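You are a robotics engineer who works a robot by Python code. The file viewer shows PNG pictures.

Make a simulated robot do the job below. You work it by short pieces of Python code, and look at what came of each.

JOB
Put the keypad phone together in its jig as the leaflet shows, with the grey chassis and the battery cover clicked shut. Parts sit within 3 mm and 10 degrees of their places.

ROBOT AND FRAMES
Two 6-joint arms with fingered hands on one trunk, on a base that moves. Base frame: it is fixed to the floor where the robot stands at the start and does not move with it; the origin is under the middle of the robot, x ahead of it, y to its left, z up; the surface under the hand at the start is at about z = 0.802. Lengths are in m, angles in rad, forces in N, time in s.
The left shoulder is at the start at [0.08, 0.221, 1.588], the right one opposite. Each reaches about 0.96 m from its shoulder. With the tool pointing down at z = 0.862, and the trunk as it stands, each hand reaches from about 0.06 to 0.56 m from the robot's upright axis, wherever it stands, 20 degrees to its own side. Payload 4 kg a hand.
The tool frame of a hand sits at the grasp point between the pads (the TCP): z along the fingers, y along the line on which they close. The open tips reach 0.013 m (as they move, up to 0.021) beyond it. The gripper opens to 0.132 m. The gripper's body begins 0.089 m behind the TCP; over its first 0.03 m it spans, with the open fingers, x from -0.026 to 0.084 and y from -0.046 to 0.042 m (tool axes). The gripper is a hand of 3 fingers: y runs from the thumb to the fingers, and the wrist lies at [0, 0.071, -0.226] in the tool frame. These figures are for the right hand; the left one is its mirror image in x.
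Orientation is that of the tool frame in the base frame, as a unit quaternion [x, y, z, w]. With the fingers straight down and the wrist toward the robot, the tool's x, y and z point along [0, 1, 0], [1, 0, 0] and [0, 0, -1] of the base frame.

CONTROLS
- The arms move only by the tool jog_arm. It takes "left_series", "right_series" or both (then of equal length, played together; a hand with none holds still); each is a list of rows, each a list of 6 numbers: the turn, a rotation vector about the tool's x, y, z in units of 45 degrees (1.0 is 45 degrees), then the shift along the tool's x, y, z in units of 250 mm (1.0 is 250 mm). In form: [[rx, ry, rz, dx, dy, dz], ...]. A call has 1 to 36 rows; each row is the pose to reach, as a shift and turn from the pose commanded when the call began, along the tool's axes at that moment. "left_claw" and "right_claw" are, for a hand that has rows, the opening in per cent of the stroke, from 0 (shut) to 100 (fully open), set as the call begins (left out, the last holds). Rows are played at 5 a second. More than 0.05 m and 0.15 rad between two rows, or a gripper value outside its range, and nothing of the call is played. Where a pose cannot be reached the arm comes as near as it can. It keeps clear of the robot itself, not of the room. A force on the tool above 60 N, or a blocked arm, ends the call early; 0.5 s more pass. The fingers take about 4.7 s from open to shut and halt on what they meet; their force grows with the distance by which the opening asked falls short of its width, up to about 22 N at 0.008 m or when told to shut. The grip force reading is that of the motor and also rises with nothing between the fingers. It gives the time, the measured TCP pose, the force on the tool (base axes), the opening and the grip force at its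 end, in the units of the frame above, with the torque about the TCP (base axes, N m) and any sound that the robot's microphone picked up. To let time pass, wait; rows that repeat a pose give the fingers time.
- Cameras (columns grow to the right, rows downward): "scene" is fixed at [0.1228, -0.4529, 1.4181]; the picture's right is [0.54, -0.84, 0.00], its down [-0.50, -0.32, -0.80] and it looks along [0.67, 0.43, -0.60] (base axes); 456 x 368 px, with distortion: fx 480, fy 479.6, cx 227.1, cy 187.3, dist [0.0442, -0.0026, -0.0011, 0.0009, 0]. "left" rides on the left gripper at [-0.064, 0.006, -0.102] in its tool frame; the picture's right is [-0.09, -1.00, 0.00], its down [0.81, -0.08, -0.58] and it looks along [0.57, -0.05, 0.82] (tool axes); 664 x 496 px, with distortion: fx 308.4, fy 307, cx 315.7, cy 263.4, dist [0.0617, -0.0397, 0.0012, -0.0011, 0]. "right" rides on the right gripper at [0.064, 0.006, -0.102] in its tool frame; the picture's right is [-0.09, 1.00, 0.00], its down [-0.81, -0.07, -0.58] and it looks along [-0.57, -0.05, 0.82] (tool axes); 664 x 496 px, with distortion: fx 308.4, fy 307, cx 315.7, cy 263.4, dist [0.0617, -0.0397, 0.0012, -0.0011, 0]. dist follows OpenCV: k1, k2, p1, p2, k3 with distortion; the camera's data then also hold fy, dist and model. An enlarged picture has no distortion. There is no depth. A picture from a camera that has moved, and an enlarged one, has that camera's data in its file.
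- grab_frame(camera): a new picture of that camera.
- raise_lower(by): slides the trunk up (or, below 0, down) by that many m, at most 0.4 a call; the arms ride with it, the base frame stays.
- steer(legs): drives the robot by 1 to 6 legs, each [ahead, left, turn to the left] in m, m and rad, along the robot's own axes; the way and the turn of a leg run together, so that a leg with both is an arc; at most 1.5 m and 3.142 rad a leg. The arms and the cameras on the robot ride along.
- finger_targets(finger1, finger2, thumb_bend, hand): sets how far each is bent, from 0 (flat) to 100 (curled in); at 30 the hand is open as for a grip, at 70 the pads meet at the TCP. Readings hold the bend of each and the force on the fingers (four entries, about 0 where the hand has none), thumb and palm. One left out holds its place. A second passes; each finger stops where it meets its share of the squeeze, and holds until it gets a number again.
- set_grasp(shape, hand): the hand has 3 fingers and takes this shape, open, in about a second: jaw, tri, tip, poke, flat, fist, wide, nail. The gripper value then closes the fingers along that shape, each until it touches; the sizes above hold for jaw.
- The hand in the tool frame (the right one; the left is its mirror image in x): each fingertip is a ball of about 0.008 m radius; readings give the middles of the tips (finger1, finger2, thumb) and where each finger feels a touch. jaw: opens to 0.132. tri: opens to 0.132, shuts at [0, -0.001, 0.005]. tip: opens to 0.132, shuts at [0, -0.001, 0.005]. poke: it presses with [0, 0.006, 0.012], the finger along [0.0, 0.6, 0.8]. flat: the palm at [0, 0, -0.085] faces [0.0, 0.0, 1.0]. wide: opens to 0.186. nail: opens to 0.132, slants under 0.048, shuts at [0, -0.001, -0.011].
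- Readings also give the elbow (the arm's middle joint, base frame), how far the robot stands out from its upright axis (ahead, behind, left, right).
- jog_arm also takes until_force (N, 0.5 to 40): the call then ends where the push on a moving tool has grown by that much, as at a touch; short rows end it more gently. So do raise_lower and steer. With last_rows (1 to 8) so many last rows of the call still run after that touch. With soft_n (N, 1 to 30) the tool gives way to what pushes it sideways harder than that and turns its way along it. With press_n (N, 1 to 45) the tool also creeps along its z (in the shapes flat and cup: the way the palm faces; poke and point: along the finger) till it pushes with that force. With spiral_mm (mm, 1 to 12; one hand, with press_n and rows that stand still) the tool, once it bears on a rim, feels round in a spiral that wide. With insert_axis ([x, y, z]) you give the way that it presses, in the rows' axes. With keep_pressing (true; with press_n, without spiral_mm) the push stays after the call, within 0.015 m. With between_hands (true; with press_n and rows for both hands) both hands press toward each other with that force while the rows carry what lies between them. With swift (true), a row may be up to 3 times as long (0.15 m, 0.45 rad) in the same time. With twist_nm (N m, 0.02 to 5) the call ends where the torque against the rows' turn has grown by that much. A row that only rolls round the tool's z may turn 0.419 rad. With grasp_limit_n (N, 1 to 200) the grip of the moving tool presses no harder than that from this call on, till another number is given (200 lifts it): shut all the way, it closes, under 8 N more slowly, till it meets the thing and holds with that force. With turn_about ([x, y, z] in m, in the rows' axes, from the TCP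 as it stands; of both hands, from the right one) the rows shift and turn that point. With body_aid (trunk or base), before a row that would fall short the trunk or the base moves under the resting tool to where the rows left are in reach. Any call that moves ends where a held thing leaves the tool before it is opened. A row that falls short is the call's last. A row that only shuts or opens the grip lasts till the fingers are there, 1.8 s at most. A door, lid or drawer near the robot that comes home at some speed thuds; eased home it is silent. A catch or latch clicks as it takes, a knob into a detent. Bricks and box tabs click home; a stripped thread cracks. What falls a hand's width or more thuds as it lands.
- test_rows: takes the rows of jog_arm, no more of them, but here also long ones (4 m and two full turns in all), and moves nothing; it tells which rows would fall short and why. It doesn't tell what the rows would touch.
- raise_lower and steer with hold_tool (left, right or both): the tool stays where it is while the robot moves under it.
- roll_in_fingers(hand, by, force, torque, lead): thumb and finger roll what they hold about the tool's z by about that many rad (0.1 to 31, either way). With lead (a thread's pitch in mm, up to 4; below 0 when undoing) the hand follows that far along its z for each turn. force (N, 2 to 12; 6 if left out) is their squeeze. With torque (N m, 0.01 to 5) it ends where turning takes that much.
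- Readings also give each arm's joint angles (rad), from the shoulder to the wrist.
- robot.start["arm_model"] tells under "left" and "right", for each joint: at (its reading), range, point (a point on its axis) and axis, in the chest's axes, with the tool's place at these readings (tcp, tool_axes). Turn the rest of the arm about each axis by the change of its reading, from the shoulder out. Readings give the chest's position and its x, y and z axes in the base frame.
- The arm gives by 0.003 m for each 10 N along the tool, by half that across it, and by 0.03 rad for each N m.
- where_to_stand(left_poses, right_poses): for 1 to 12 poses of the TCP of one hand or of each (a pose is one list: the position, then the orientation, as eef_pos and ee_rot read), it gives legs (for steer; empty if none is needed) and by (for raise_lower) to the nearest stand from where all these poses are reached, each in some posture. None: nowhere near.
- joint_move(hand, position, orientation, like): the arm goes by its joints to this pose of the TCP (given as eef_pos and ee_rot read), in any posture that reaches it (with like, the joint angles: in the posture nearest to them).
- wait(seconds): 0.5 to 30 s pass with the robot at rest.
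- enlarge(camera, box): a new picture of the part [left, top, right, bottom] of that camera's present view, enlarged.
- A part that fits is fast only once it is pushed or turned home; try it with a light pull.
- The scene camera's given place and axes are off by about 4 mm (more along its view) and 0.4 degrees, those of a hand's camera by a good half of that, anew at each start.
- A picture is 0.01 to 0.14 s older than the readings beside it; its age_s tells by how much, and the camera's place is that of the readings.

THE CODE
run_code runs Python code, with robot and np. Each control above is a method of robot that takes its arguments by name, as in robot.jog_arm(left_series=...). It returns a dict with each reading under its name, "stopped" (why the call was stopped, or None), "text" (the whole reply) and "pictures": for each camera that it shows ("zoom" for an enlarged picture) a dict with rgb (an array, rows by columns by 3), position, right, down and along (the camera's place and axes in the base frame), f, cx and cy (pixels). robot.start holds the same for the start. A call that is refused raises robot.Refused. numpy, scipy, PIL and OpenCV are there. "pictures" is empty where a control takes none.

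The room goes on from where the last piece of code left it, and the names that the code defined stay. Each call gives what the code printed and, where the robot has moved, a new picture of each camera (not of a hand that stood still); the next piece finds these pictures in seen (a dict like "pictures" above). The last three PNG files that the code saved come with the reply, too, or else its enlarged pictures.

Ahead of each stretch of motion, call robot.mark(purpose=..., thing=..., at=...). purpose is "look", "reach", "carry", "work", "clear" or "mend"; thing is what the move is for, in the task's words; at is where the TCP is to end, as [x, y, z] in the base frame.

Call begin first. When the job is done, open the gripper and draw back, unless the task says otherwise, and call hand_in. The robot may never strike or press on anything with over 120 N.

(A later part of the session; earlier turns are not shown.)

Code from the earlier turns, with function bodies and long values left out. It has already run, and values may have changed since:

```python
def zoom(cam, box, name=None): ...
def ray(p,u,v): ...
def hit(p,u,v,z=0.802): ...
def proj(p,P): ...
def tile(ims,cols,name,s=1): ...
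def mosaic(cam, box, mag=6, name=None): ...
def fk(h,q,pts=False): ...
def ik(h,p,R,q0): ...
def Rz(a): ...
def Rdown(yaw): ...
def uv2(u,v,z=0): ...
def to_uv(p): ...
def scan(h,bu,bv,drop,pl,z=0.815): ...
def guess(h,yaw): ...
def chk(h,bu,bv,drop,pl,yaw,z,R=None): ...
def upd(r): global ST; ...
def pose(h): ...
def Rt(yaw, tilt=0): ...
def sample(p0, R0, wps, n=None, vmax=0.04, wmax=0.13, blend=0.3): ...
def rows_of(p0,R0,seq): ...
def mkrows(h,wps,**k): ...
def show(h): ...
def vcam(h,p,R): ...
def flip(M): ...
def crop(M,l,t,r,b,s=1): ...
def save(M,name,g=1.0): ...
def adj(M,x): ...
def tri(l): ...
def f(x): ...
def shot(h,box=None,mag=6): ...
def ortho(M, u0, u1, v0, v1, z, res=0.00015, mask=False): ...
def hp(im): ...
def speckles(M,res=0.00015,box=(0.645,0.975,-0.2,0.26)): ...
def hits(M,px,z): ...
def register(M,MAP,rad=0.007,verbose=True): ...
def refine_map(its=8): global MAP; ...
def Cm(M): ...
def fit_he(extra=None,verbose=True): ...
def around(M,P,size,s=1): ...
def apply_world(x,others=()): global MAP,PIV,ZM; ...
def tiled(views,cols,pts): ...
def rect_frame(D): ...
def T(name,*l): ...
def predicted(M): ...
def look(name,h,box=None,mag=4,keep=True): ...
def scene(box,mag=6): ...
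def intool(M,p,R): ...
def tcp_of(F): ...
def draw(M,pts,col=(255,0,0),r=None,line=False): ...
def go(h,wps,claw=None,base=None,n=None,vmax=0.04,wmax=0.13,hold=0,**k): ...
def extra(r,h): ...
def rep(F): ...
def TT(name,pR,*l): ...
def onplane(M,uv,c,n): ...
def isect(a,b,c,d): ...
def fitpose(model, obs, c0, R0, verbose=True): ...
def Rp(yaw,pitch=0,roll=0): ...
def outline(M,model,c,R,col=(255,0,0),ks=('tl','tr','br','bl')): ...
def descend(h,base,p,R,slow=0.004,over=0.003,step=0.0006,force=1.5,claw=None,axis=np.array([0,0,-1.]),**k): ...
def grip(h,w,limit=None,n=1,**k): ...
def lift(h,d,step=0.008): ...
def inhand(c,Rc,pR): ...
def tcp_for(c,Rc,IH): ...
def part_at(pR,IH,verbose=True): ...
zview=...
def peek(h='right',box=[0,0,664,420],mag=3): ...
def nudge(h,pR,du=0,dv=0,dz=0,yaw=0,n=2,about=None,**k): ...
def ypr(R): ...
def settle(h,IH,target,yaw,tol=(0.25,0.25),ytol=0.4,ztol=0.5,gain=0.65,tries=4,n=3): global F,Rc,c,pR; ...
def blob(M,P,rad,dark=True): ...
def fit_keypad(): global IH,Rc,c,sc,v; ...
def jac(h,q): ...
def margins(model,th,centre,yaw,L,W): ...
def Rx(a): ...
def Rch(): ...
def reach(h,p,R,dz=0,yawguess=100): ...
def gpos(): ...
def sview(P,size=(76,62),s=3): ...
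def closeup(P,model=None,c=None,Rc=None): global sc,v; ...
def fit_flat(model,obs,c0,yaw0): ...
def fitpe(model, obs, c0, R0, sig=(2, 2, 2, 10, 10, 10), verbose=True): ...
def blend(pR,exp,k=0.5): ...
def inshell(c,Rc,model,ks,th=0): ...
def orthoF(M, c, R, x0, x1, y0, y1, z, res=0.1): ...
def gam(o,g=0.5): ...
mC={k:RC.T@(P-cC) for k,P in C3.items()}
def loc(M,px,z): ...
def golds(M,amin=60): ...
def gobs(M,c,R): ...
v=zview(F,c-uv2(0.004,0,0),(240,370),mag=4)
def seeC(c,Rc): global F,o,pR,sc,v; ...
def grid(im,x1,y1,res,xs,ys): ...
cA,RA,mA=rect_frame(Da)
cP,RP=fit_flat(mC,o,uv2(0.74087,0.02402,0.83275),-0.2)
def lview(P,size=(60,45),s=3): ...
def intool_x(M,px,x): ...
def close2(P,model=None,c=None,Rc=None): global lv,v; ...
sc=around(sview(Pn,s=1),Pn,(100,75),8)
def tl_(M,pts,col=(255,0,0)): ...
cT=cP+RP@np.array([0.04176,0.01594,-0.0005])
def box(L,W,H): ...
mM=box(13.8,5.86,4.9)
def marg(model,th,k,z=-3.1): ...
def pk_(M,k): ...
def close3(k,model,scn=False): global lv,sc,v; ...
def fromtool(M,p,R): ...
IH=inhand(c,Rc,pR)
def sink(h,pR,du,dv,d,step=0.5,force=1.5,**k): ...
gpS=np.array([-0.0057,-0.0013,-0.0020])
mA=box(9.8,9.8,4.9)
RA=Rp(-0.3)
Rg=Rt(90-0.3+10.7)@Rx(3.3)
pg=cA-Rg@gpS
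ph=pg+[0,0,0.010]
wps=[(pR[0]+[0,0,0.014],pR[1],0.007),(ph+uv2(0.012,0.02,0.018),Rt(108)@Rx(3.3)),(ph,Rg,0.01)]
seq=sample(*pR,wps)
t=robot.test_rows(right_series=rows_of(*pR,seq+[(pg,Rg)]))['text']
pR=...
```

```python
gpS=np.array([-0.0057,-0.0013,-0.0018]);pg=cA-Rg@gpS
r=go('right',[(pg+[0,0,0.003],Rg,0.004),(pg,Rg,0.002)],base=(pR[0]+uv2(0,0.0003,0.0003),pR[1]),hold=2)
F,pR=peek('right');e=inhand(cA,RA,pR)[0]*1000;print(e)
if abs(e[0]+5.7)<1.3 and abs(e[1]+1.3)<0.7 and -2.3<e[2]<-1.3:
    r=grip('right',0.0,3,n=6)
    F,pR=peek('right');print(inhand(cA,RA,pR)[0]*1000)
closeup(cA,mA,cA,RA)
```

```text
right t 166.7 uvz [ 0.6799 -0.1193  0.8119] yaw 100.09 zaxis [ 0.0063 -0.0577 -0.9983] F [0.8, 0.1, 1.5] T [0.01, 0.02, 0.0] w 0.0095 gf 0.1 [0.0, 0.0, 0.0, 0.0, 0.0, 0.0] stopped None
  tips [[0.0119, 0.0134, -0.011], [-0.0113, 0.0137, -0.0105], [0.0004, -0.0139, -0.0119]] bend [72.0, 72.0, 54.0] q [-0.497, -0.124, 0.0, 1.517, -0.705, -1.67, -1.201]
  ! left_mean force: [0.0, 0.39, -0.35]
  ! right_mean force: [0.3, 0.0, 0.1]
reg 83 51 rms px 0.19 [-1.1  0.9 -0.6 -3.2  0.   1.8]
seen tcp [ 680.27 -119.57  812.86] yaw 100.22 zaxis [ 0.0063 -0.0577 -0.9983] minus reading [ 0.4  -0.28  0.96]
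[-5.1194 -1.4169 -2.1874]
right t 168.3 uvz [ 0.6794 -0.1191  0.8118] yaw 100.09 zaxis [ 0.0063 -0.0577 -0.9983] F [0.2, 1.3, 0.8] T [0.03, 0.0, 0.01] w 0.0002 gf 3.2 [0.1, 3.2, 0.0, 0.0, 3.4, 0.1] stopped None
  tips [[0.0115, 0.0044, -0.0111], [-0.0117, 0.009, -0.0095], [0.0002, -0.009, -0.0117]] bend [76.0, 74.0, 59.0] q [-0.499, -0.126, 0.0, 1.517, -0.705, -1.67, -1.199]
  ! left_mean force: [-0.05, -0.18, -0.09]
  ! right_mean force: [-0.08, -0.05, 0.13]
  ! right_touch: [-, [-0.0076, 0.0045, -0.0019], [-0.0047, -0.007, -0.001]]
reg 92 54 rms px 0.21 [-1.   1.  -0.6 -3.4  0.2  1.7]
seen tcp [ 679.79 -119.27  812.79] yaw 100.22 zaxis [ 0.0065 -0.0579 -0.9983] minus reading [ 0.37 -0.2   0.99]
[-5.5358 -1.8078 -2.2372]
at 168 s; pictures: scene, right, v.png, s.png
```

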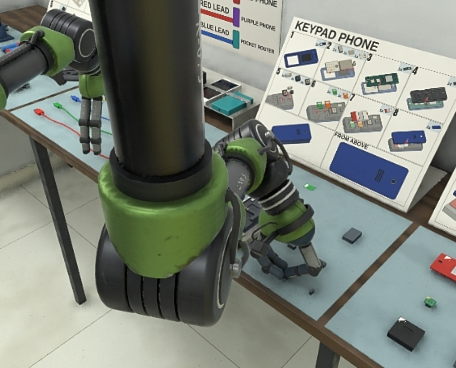

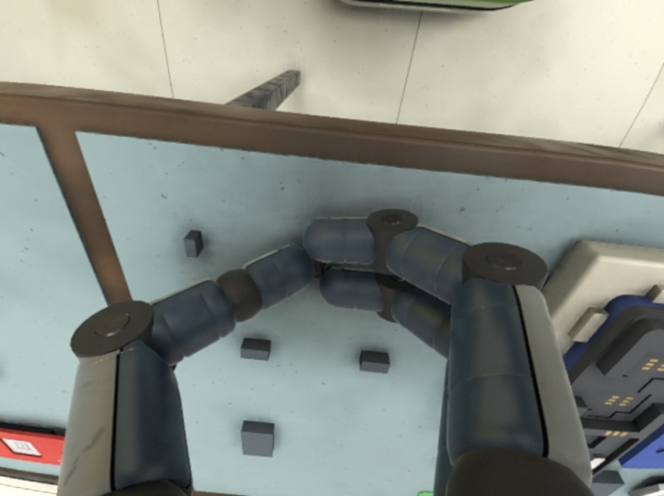

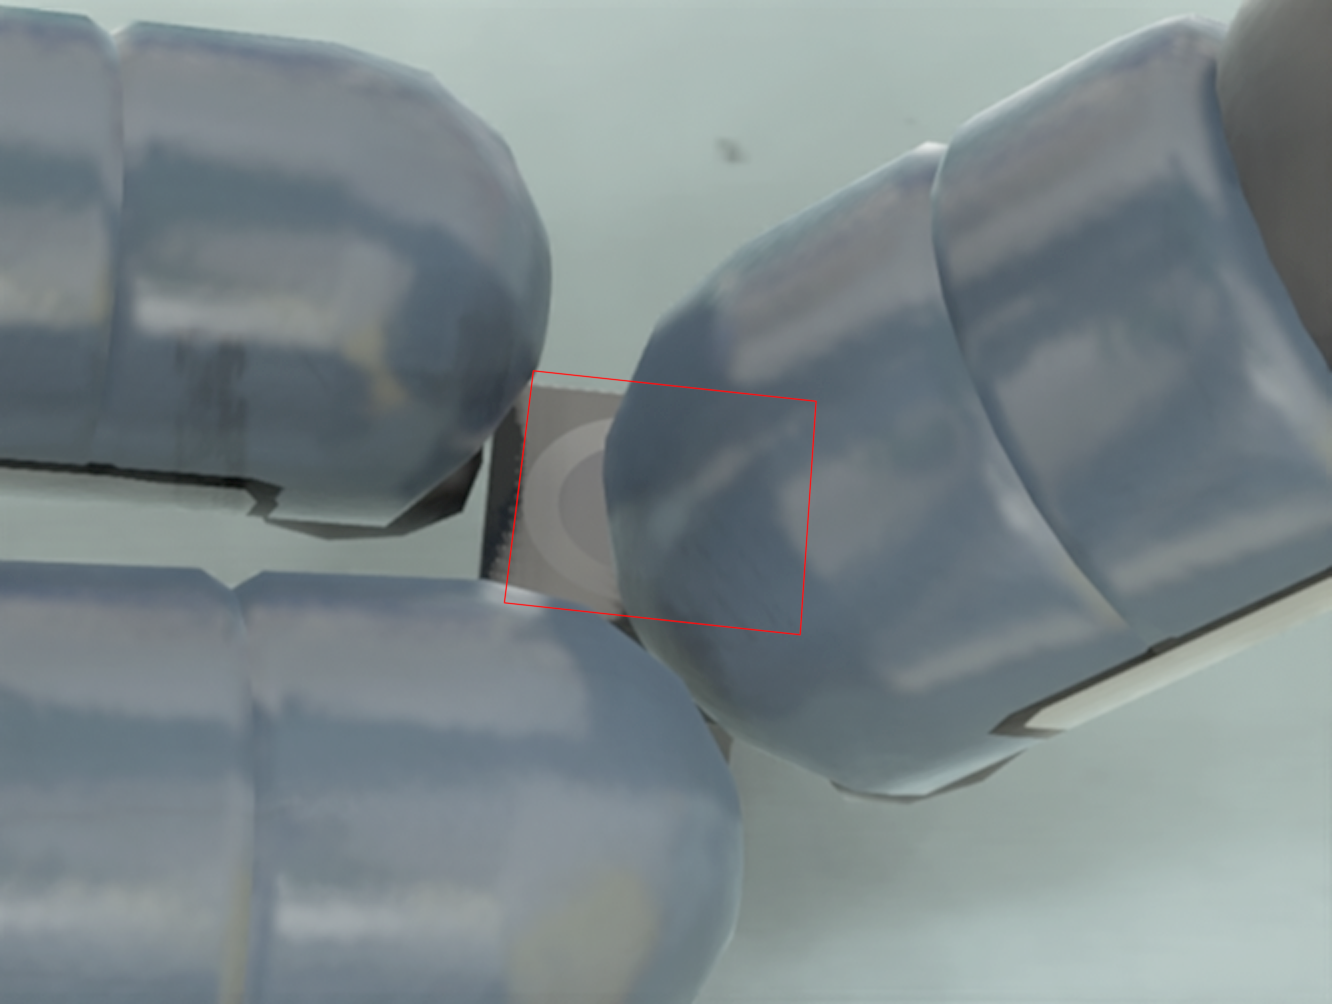

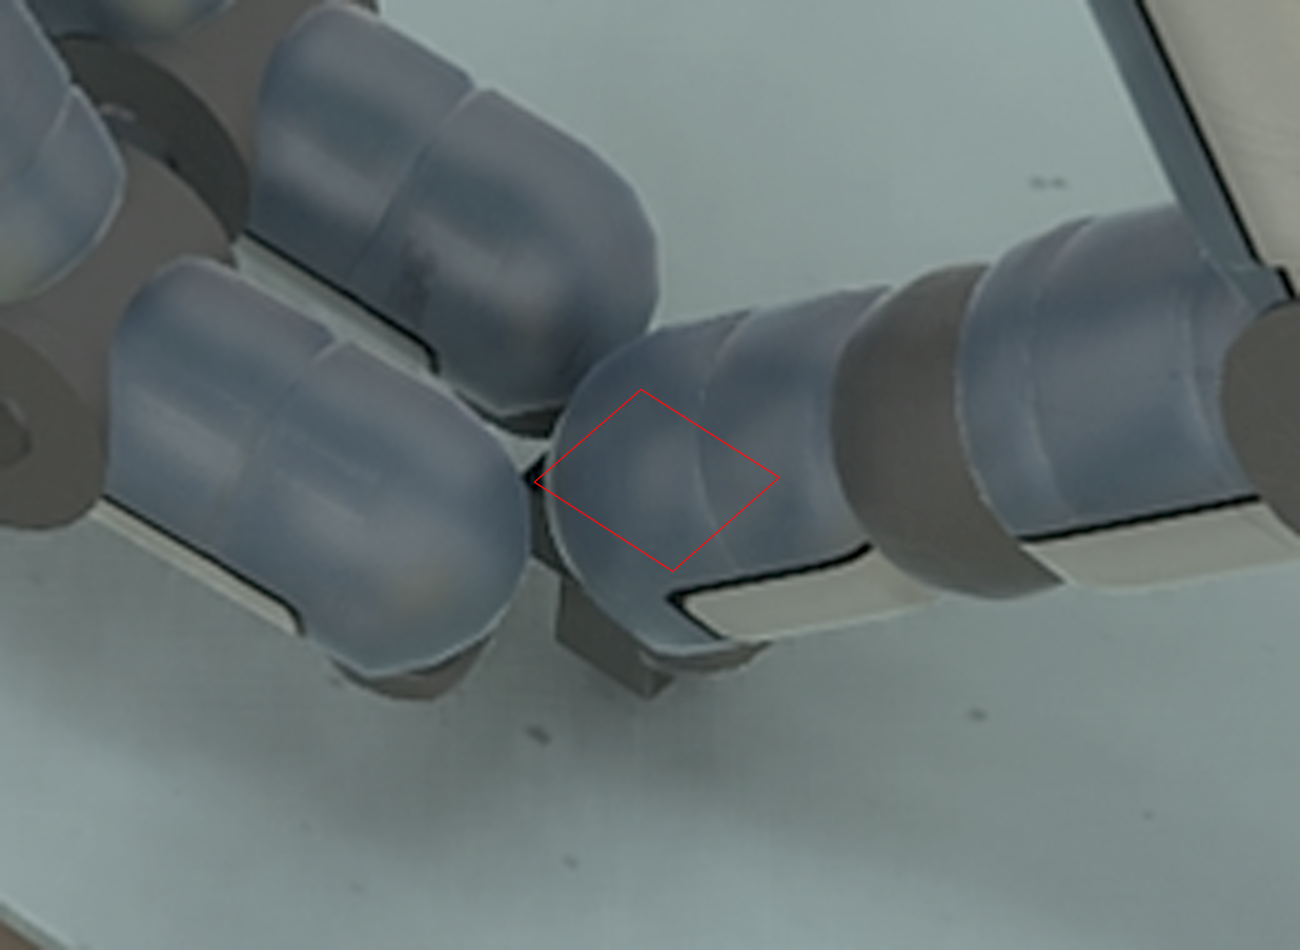

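```python
o=[(('tl','tr'),v,(535,386)),(('tl','tr'),v,(620,394)),(('tl','bl'),v,(491,440)),(('tl','bl'),v,(480,575)),(('bl','br'),v,(615,618)),('bl',sc,(524,475)),(('zbl','zbr'),sc,(548,566))]
c,Rc=fitpe(mA,o[:6],cA+uv2(-0.0003,0.001,0),RA,sig=(1,1,0.2,1.5,1.5,5));IH=inhand(c,Rc,pR);print(IH[0]*1000)
cT=cP+RP@np.array([0.04576,0,-0.0007]);pt,Rt_=tcp_for(cT,RP,IH)
robot.mark(purpose='carry',thing='camera module',at=[float(x) for x in pt])
wps=[(pR[0]+[0,0,0.024],pR[1],0.008),(pR[0]+uv2(0.02,0.03,0.034),pR[1],0.025),(pt+uv2(-0.005,-0.007,0.017),Rt_,0.03),(pt+[0,0,0.007],Rt_,0.005)]
seq=sample(*pR,wps);print([(to_uv(p)*1000).round(0).tolist() for p,R in seq])
t=robot.test_rows(right_series=rows_of(*pR,seq))['text'];print(t)
if t.startswith('every'):
    r=go('right',wps,base=pR,hold=2)
    F,pR=peek('right');c,Rc=part_at(pR,IH);marg(mA,0.0049,'cm');close3('cm',mA,True)
```

```text
fit [ 685.33 -118.9   814.95] ypr [1.88 3.25 0.66] rms 2.2 max 6.0
[-5.5019 -0.748  -2.1479]
[[680.0, -119.0, 815.0], [680.0, -119.0, 820.0], [680.0, -119.0, 828.0], [682.0, -116.0, 836.0], [691.0, -103.0, 842.0], [705.0, -82.0, 846.0], [722.0, -59.0, 847.0], [739.0, -36.0, 847.0], [755.0, -12.0, 847.0], [770.0, 8.0, 846.0], [777.0, 18.0, 844.0], [779.0, 21.0, 840.0], [781.0, 23.0, 838.0], [781.0, 24.0, 837.0]]
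every row is in reach
right fingertips at the last pose, as now bent (base frame): [[0.761, -0.109, 0.846], [0.785, -0.106, 0.846], [0.772, -0.123, 0.849]]
right t 171.6 uvz [0.783 0.022 0.836] yaw 98.36 zaxis [ 0.0636 -0.0665 -0.9958] F [0.3, 0.2, 0.7] T [-0.02, 0.01, 0.02] w 0.0002 gf 3.1 [0.0, 3.1, 0.0, 0.1, 3.1, 0.1] stopped None
  tips [[0.0115, 0.0044, -0.0111], [-0.0117, 0.009, -0.0095], [0.0, -0.0094, -0.0099]] bend [76.0, 74.0, 59.0] q [-0.665, 0.314, 0.0, 1.047, -0.679, -1.742, -0.997]
  ! left_mean force: [-0.11, 0.05, -0.1]
  ! right_mean force: [0.15, 0.51, 0.06]
  ! right_touch: [-, [-0.0069, 0.0041, -0.002], [-0.0052, -0.0059, -0.0015]]
reg 191 133 rms px 0.23 [ 0.6 -1.1  0.6 -1.9  1.3  0.7]
seen tcp [781.95  22.71 836.07] yaw 98.40 zaxis [ 0.0633 -0.0671 -0.9957] minus reading [-1.02  0.71  0.07]
part [787.36  22.94 838.56] ypr [ 0.26 -0.1   0.12]
margins far,near,left,right [-0.32  1.12  1.39 -0.5 ] heights [4. 4. 4. 4.]
at 172 s; pictures: scene, right, v.png, l.png, s.png
```

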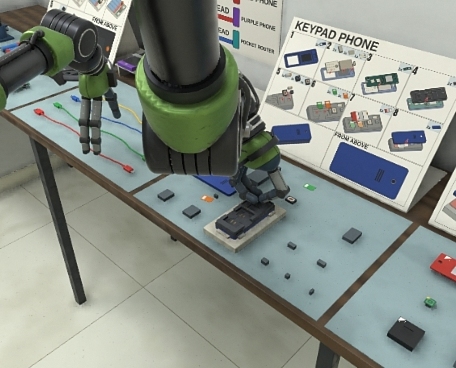

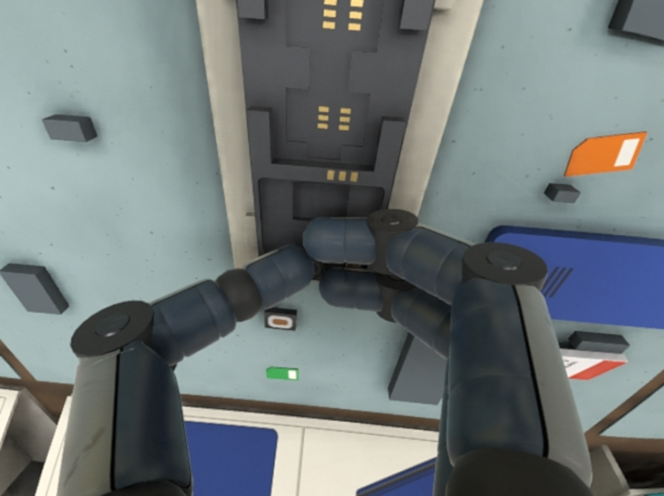

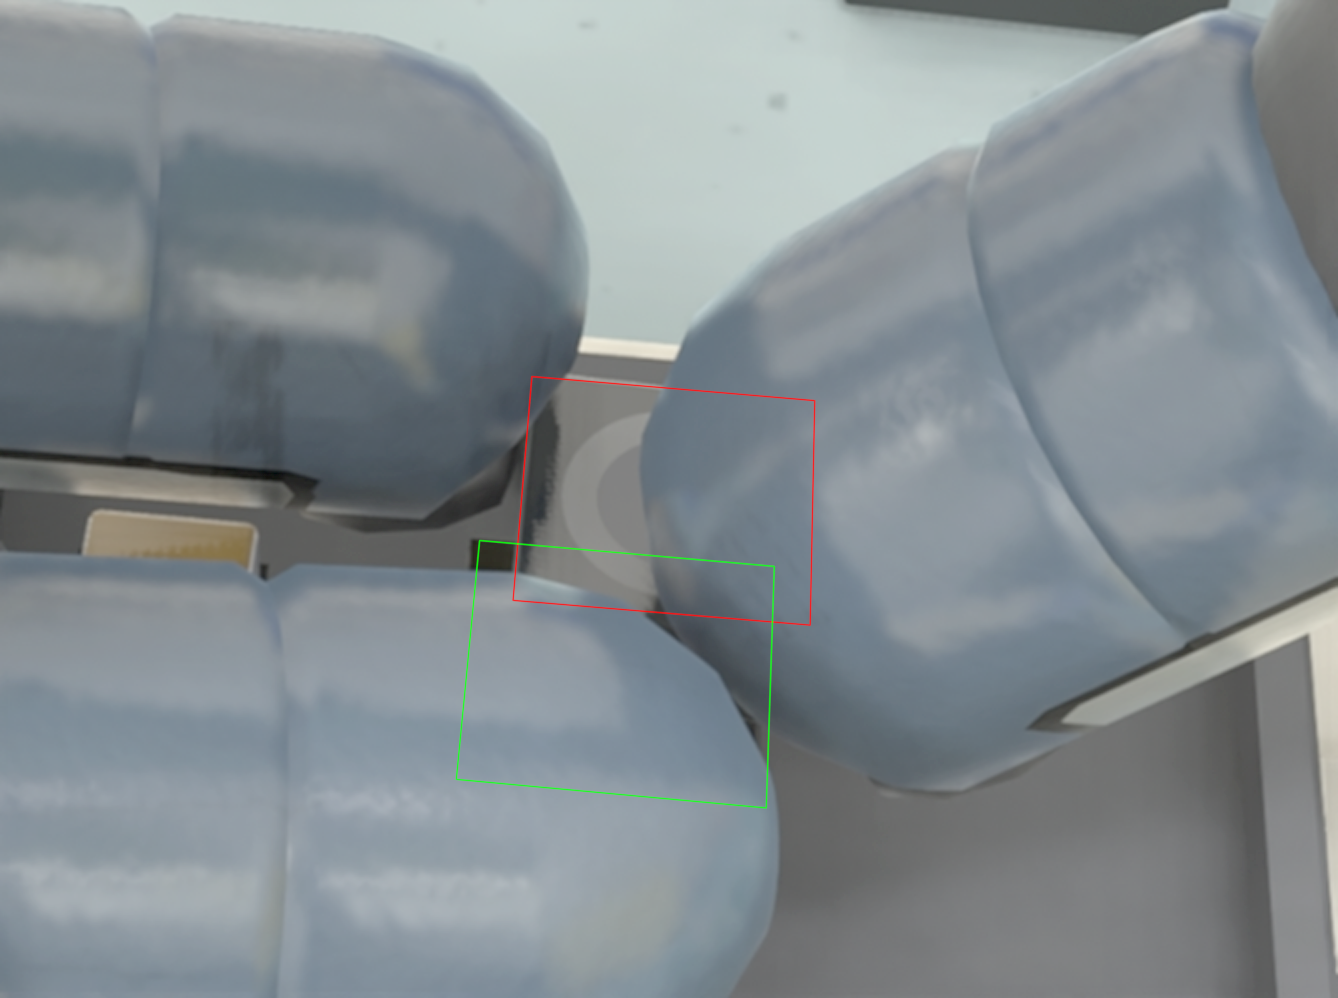

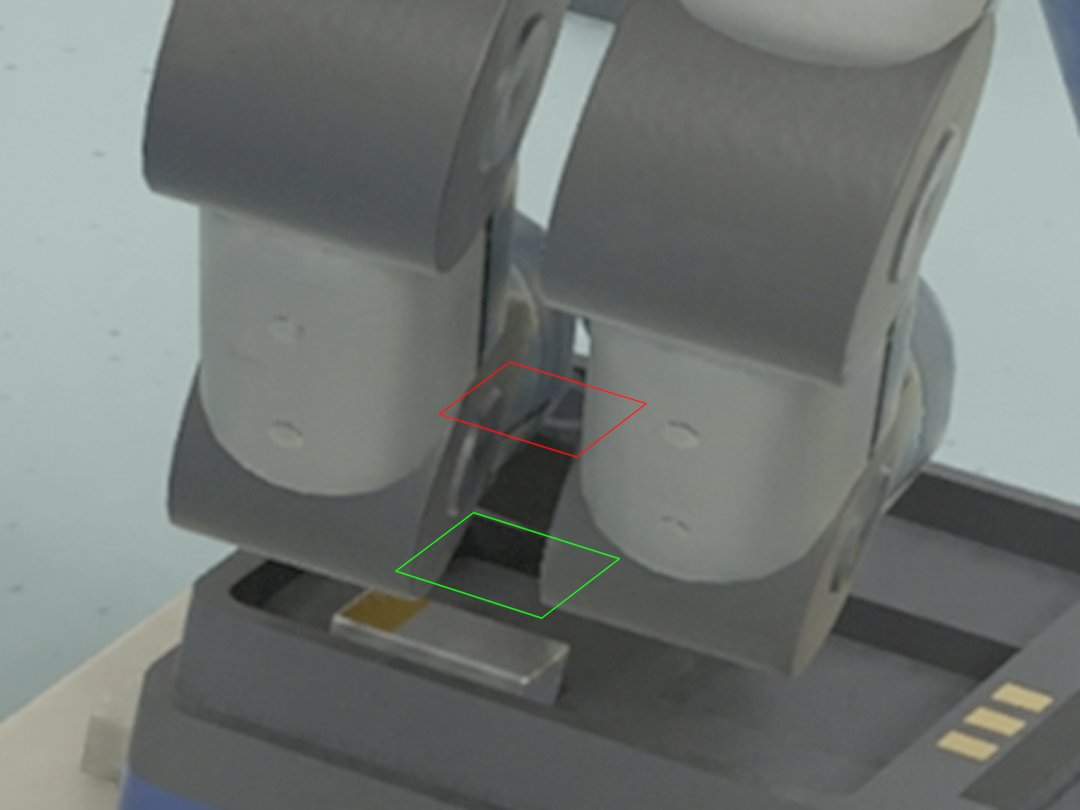

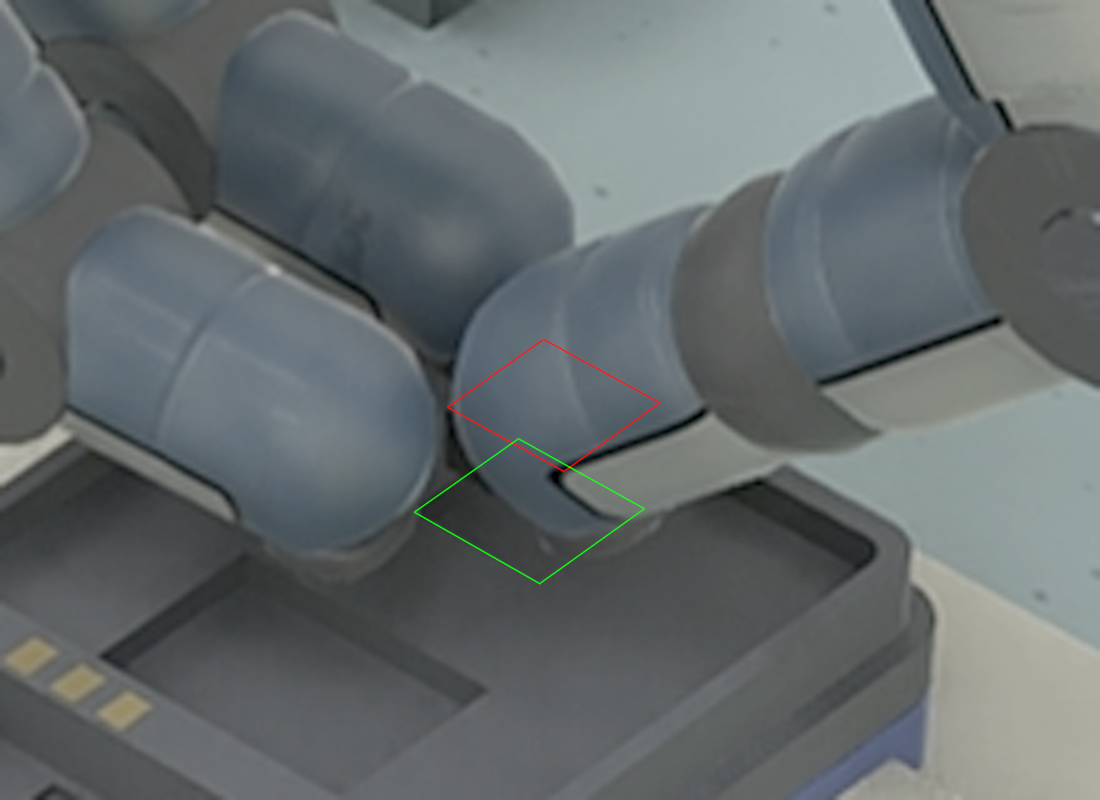

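```python
def phone(scn=True,left=True):
    global cP,RP
    Pq=cP+RP@np.array([-0.012,0,0]);vs=[zview(F,Pq,(220,240),mag=4)]
    if scn: vs.append(sview(Pq,size=(50,40),s=3))
    ob=[]
    for M in vs:
        o_=gobs(M,cP,RP);ob+=o_
        if len(o_)>=4: print(len(o_),end=' ');fit_flat(mC,o_,cP,ypr(RP)[0])
    if len(ob)>=4: cP,RP=fit_flat(mC,ob,cP,ypr(RP)[0])
phone()
def wire(M,m,c,Rc,col=(255,0,0)):
    M=outline(M,m,c,Rc,col);M=outline(M,m,c,Rc,(255,255,0),('ztl','ztr','zbr','zbl'));return M
def stretch(im,lo=1,hi=90):
    a,b=np.percentile(im,[lo,hi]);return np.clip((im.astype(np.float32)-a)/(b-a)*255,0,255).astype(np.uint8)
Pq=c-[0,0,0.003]
z1=around(zview(F,Pq,(50,50)),Pq,(260,260),2.5);z2=lview(Pq,(18,18),6);z3=around(sview(Pq,s=1),Pq,(65,65),10)
zs=[z1,z2,z3]
for z_ in zs: z_['rgb']=stretch(z_['rgb'])
tile([z_['rgb'] for z_ in zs]+[pk_(wire(z_,mA,c,Rc),'cm')['rgb'] for z_ in zs],3,'z.png');print([z_['rgb'].shape for z_ in zs])
```

```text
15 flat centre [740.84  24.23 832.75] yaw 0.07 rms 0.7
15 flat centre [740.87  24.23 832.75] yaw -0.02 rms 0.5
flat centre [740.84  24.22 832.75] yaw 0.04 rms 0.6
[(650, 650, 3), (648, 648, 3), (650, 650, 3)]
at 172 s; pictures: z.png
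```

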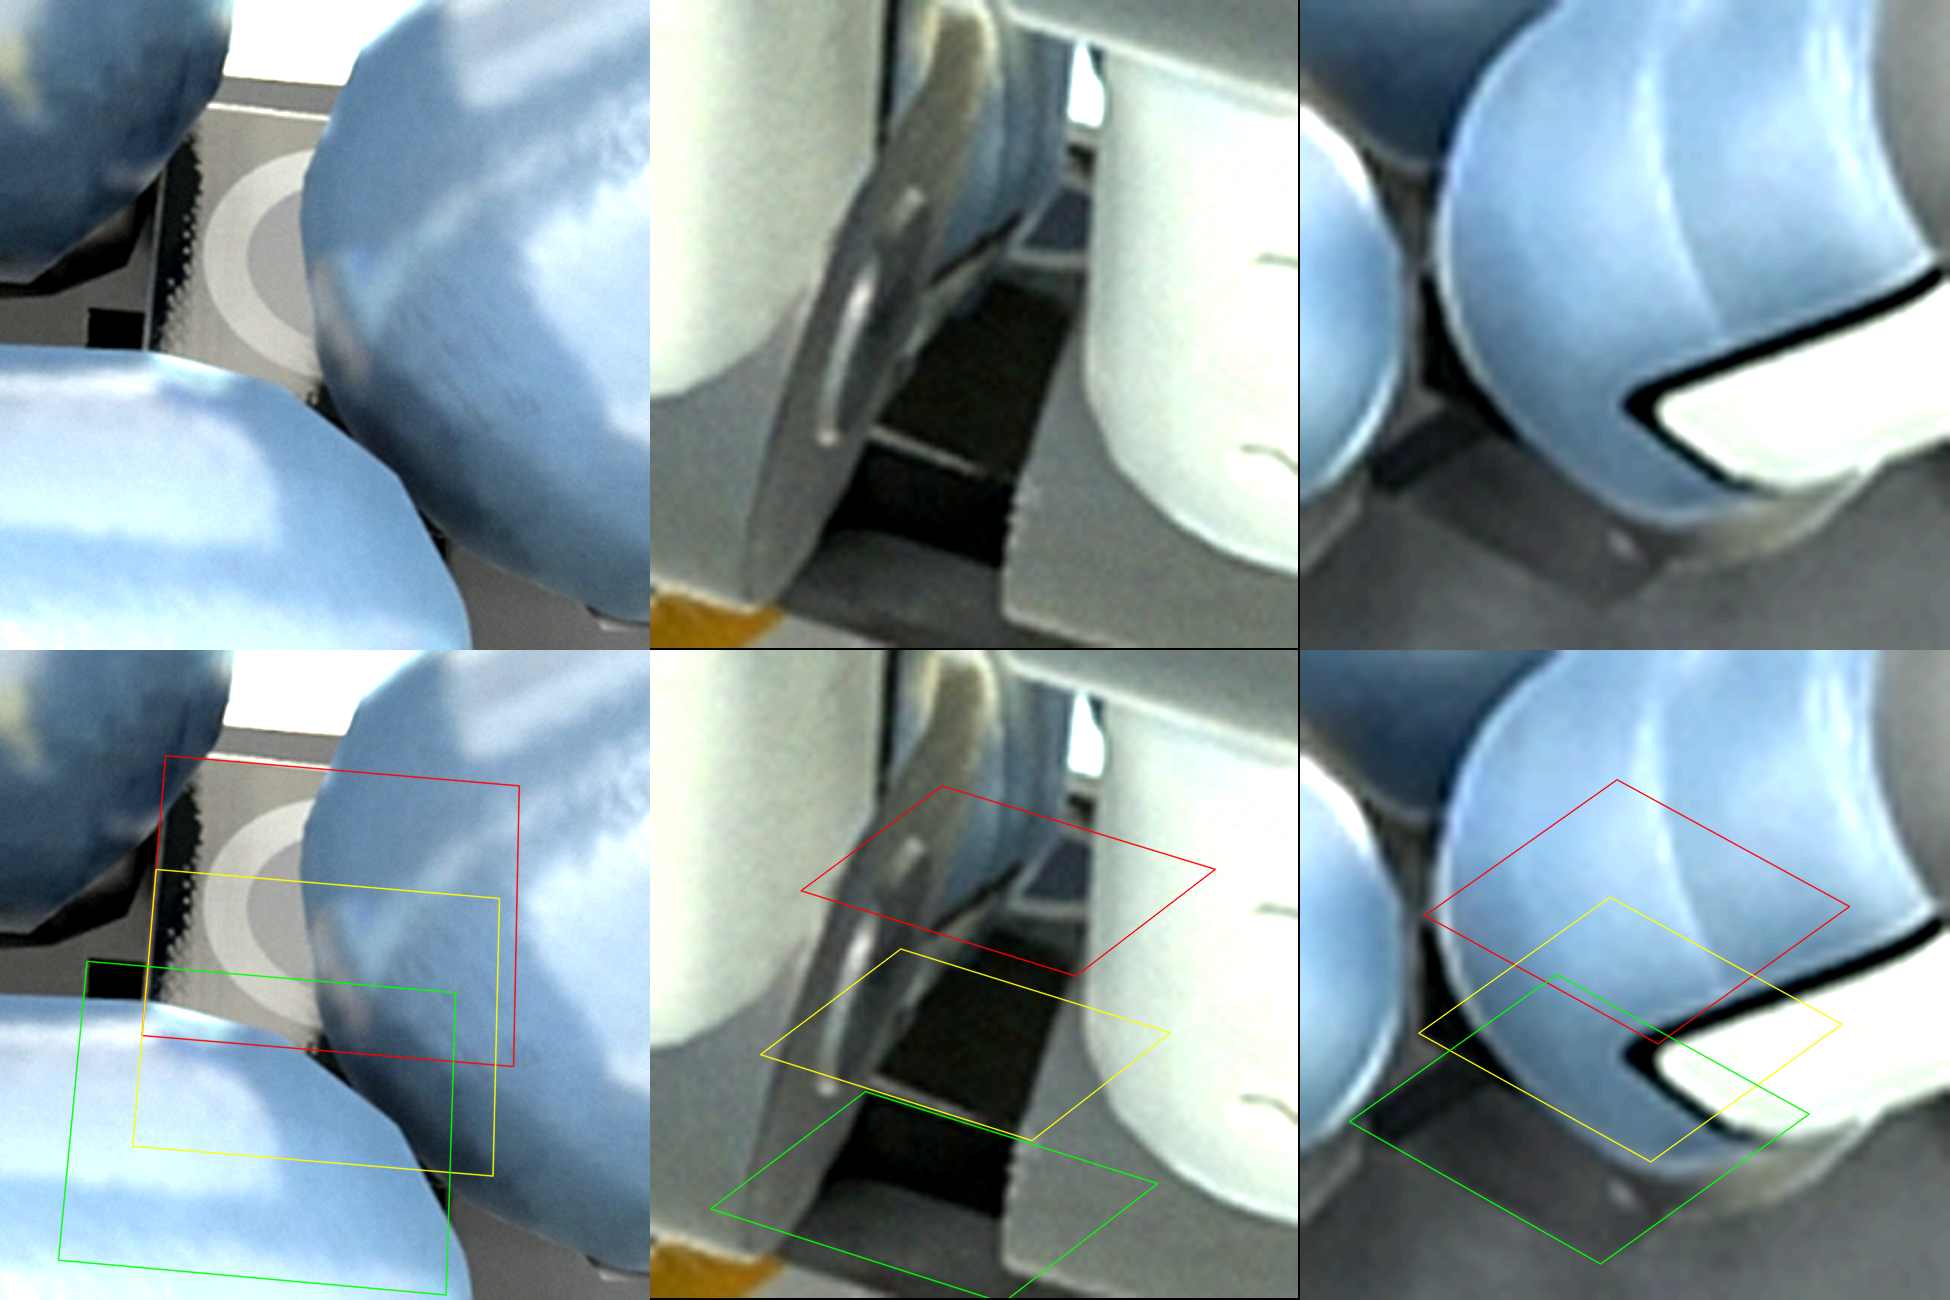

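```python
o=[(('tl','tr'),z1,(212,102)),(('tl','tr'),z1,(325,114)),(('tl','bl'),z1,(158,200)),(('tl','bl'),z1,(144,345)),(('ztl','zbl'),z2,(225,430)),(('ztl','zbl'),z2,(330,468)),('zbl',z3,(120,385)),(('zbl','zbr'),z3,(215,440)),('bl',z3,(126,270))]
c,Rc=fitpe(mA,o,c,Rc,sig=(0.5,0.5,0.3,1,1,1.5));IH=inhand(c,Rc,pR);marg(mA,0.0049,'cm')
cT=cP+RP@np.array([0.04576,0,-0.0007])
CM=blend(pR,wps[-1][:2],0.35)
def step(h,tgt,k=0.55,n=3,hold=2,**kw):
    global CM,F,pR
    r=go(h,[tgt],base=CM,n=n,hold=hold,**kw);F,pR=peek(h);print('err',(to_uv(pR[0]-tgt[0])*1000).round(2));CM=blend(pR,tgt,k);return r
r=step('right',tcp_for(cT+[0,0,0.0036],RP,IH))
c,Rc=part_at(pR,IH);m=marg(mA,0.0049,'cm');close3('cm',mA)
```

```text
fit [787.17  22.89 838.77] ypr [ 0.75 -2.64  0.19] rms 2.2 max 3.9
margins far,near,left,right [-0.42  1.18  1.77 -0.94] heights [4.5 4.4 4.  4. ]
right t 172.7 uvz [0.7809 0.0248 0.8327] yaw 97.89 zaxis [ 0.0179 -0.0741 -0.9971] F [-0.7, 0.5, -0.5] T [0.02, -0.01, 0.01] w 0.0002 gf 3.3 [0.0, 3.1, 0.1, 0.0, 3.1, 0.0] stopped None
  tips [[0.0115, 0.0044, -0.0111], [-0.0117, 0.009, -0.0095], [0.0, -0.0094, -0.0099]] bend [76.0, 74.0, 59.0] q [-0.66, 0.351, 0.0, 0.986, -0.658, -1.751, -1.005]
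  ! left_mean force: [-0.15, 0.23, -0.23]
  ! right_mean force: [0.2, -0.24, 0.07]
  ! right_touch: [-, [-0.0069, 0.0037, -0.0016], [-0.0047, -0.0062, -0.002]]
reg 181 122 rms px 0.16 [-0.8 -2.   0.  -0.6  1.4  2.4]
seen tcp [780.79  24.65 833.1 ] yaw 98.00 zaxis [ 0.0186 -0.0744 -0.9971] minus reading [-0.07 -0.12  0.4 ]
err [-0.47  0.51 -0.09]
part [786.12  24.79 835.57] ypr [ 0.17 -0.11 -0.19]
margins far,near,left,right [ 0.89 -0.04 -0.05  0.98] heights [1. 1. 1. 1.]
at 173 s; pictures: scene, v.png, l.png
```

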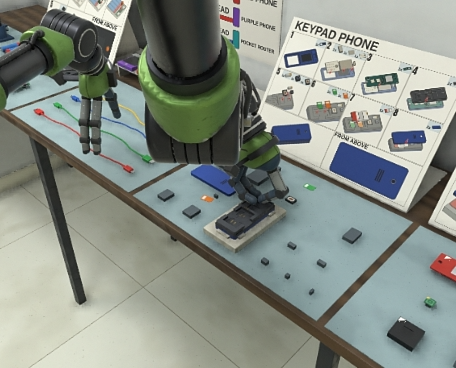

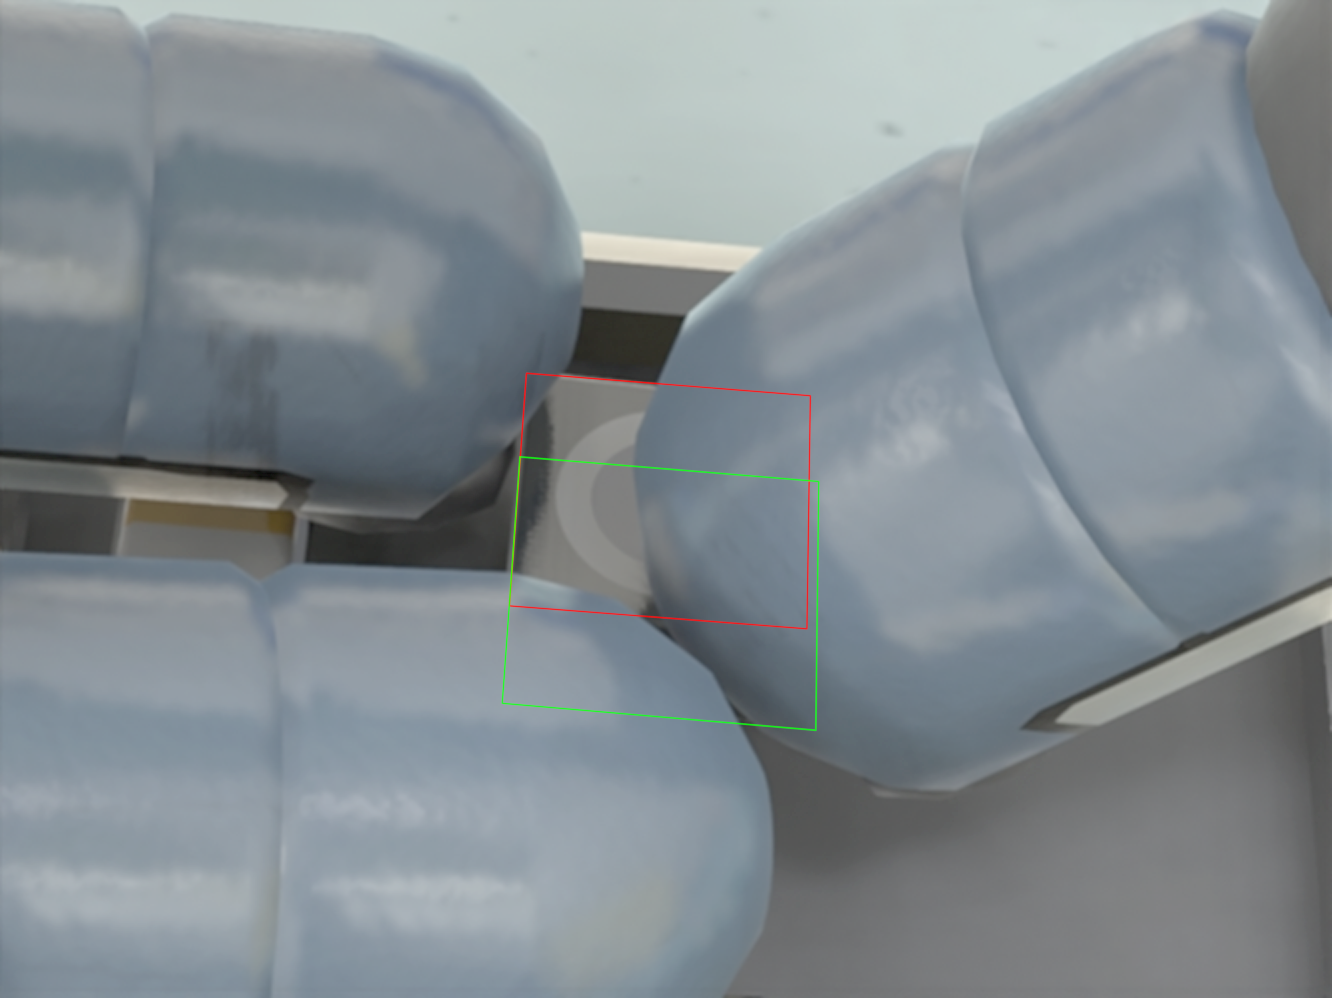

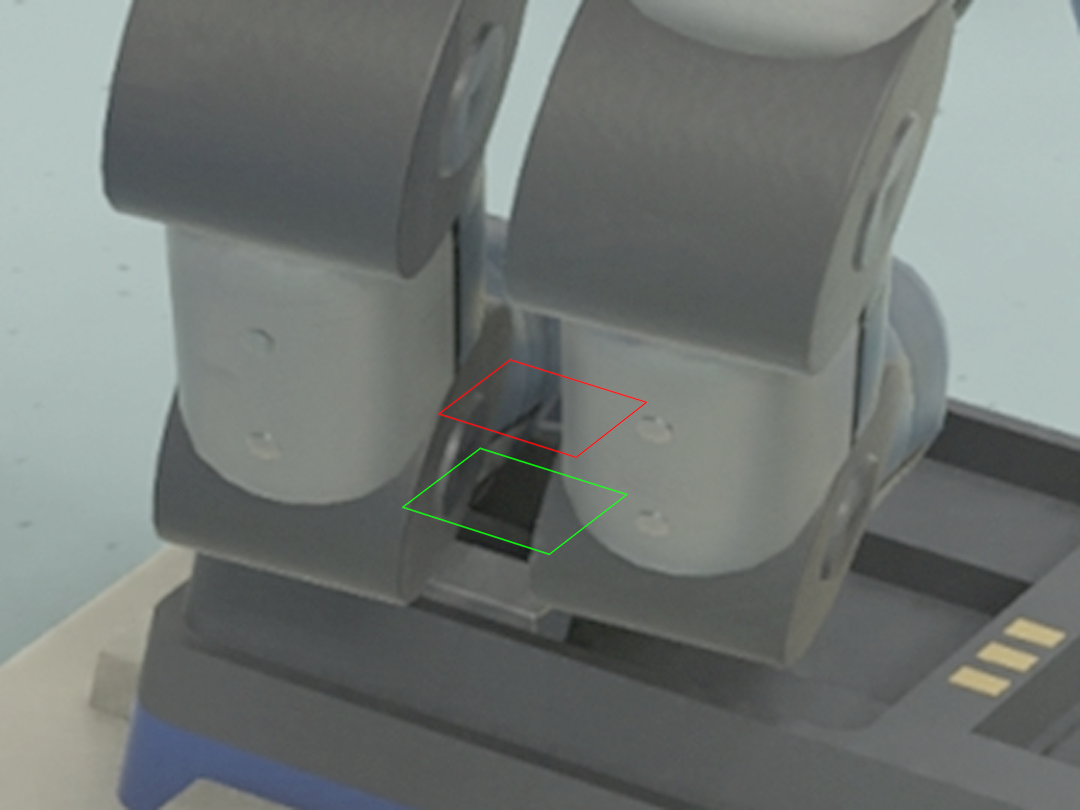

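```python
r=sink('right',pR,0.42,-0.5,3.0)
F,pR=peek('right');c,Rc=part_at(pR,IH);m=marg(mA,0.0049,'cm');close3('cm',mA,True)
```

```text
right t 174.5 uvz [0.7808 0.0237 0.8304] yaw 97.89 zaxis [ 0.0179 -0.0741 -0.9971] F [-0.5, -0.3, 1.0] T [0.01, -0.02, 0.0] w 0.0002 gf 3.3 [0.0, 4.2, 0.0, 0.1, 3.4, 0.1] stopped None
  tips [[0.0115, 0.0044, -0.0111], [-0.0117, 0.009, -0.0095], [0.0, -0.0094, -0.0099]] bend [76.0, 74.0, 59.0] q [-0.656, 0.354, 0.0, 0.974, -0.658, -1.744, -1.002]
  ! right_touch: [-, [-0.0071, 0.005, -0.002], [-0.0052, -0.0064, -0.0015]]
reg 181 121 rms px 0.17 [-0.5 -1.   0.1 -0.8  1.3  2.8]
seen tcp [781.77  23.96 831.15] yaw 98.00 zaxis [ 0.019  -0.0739 -0.9971] minus reading [0.93 0.21 0.75]
part [787.1   24.1  833.62] ypr [ 0.17 -0.14 -0.16]
margins far,near,left,right [-0.09  0.94  0.64  0.29] heights [-0.9 -0.9 -1.  -0.9]
at 175 s; pictures: scene, v.png, l.png, s.png
```

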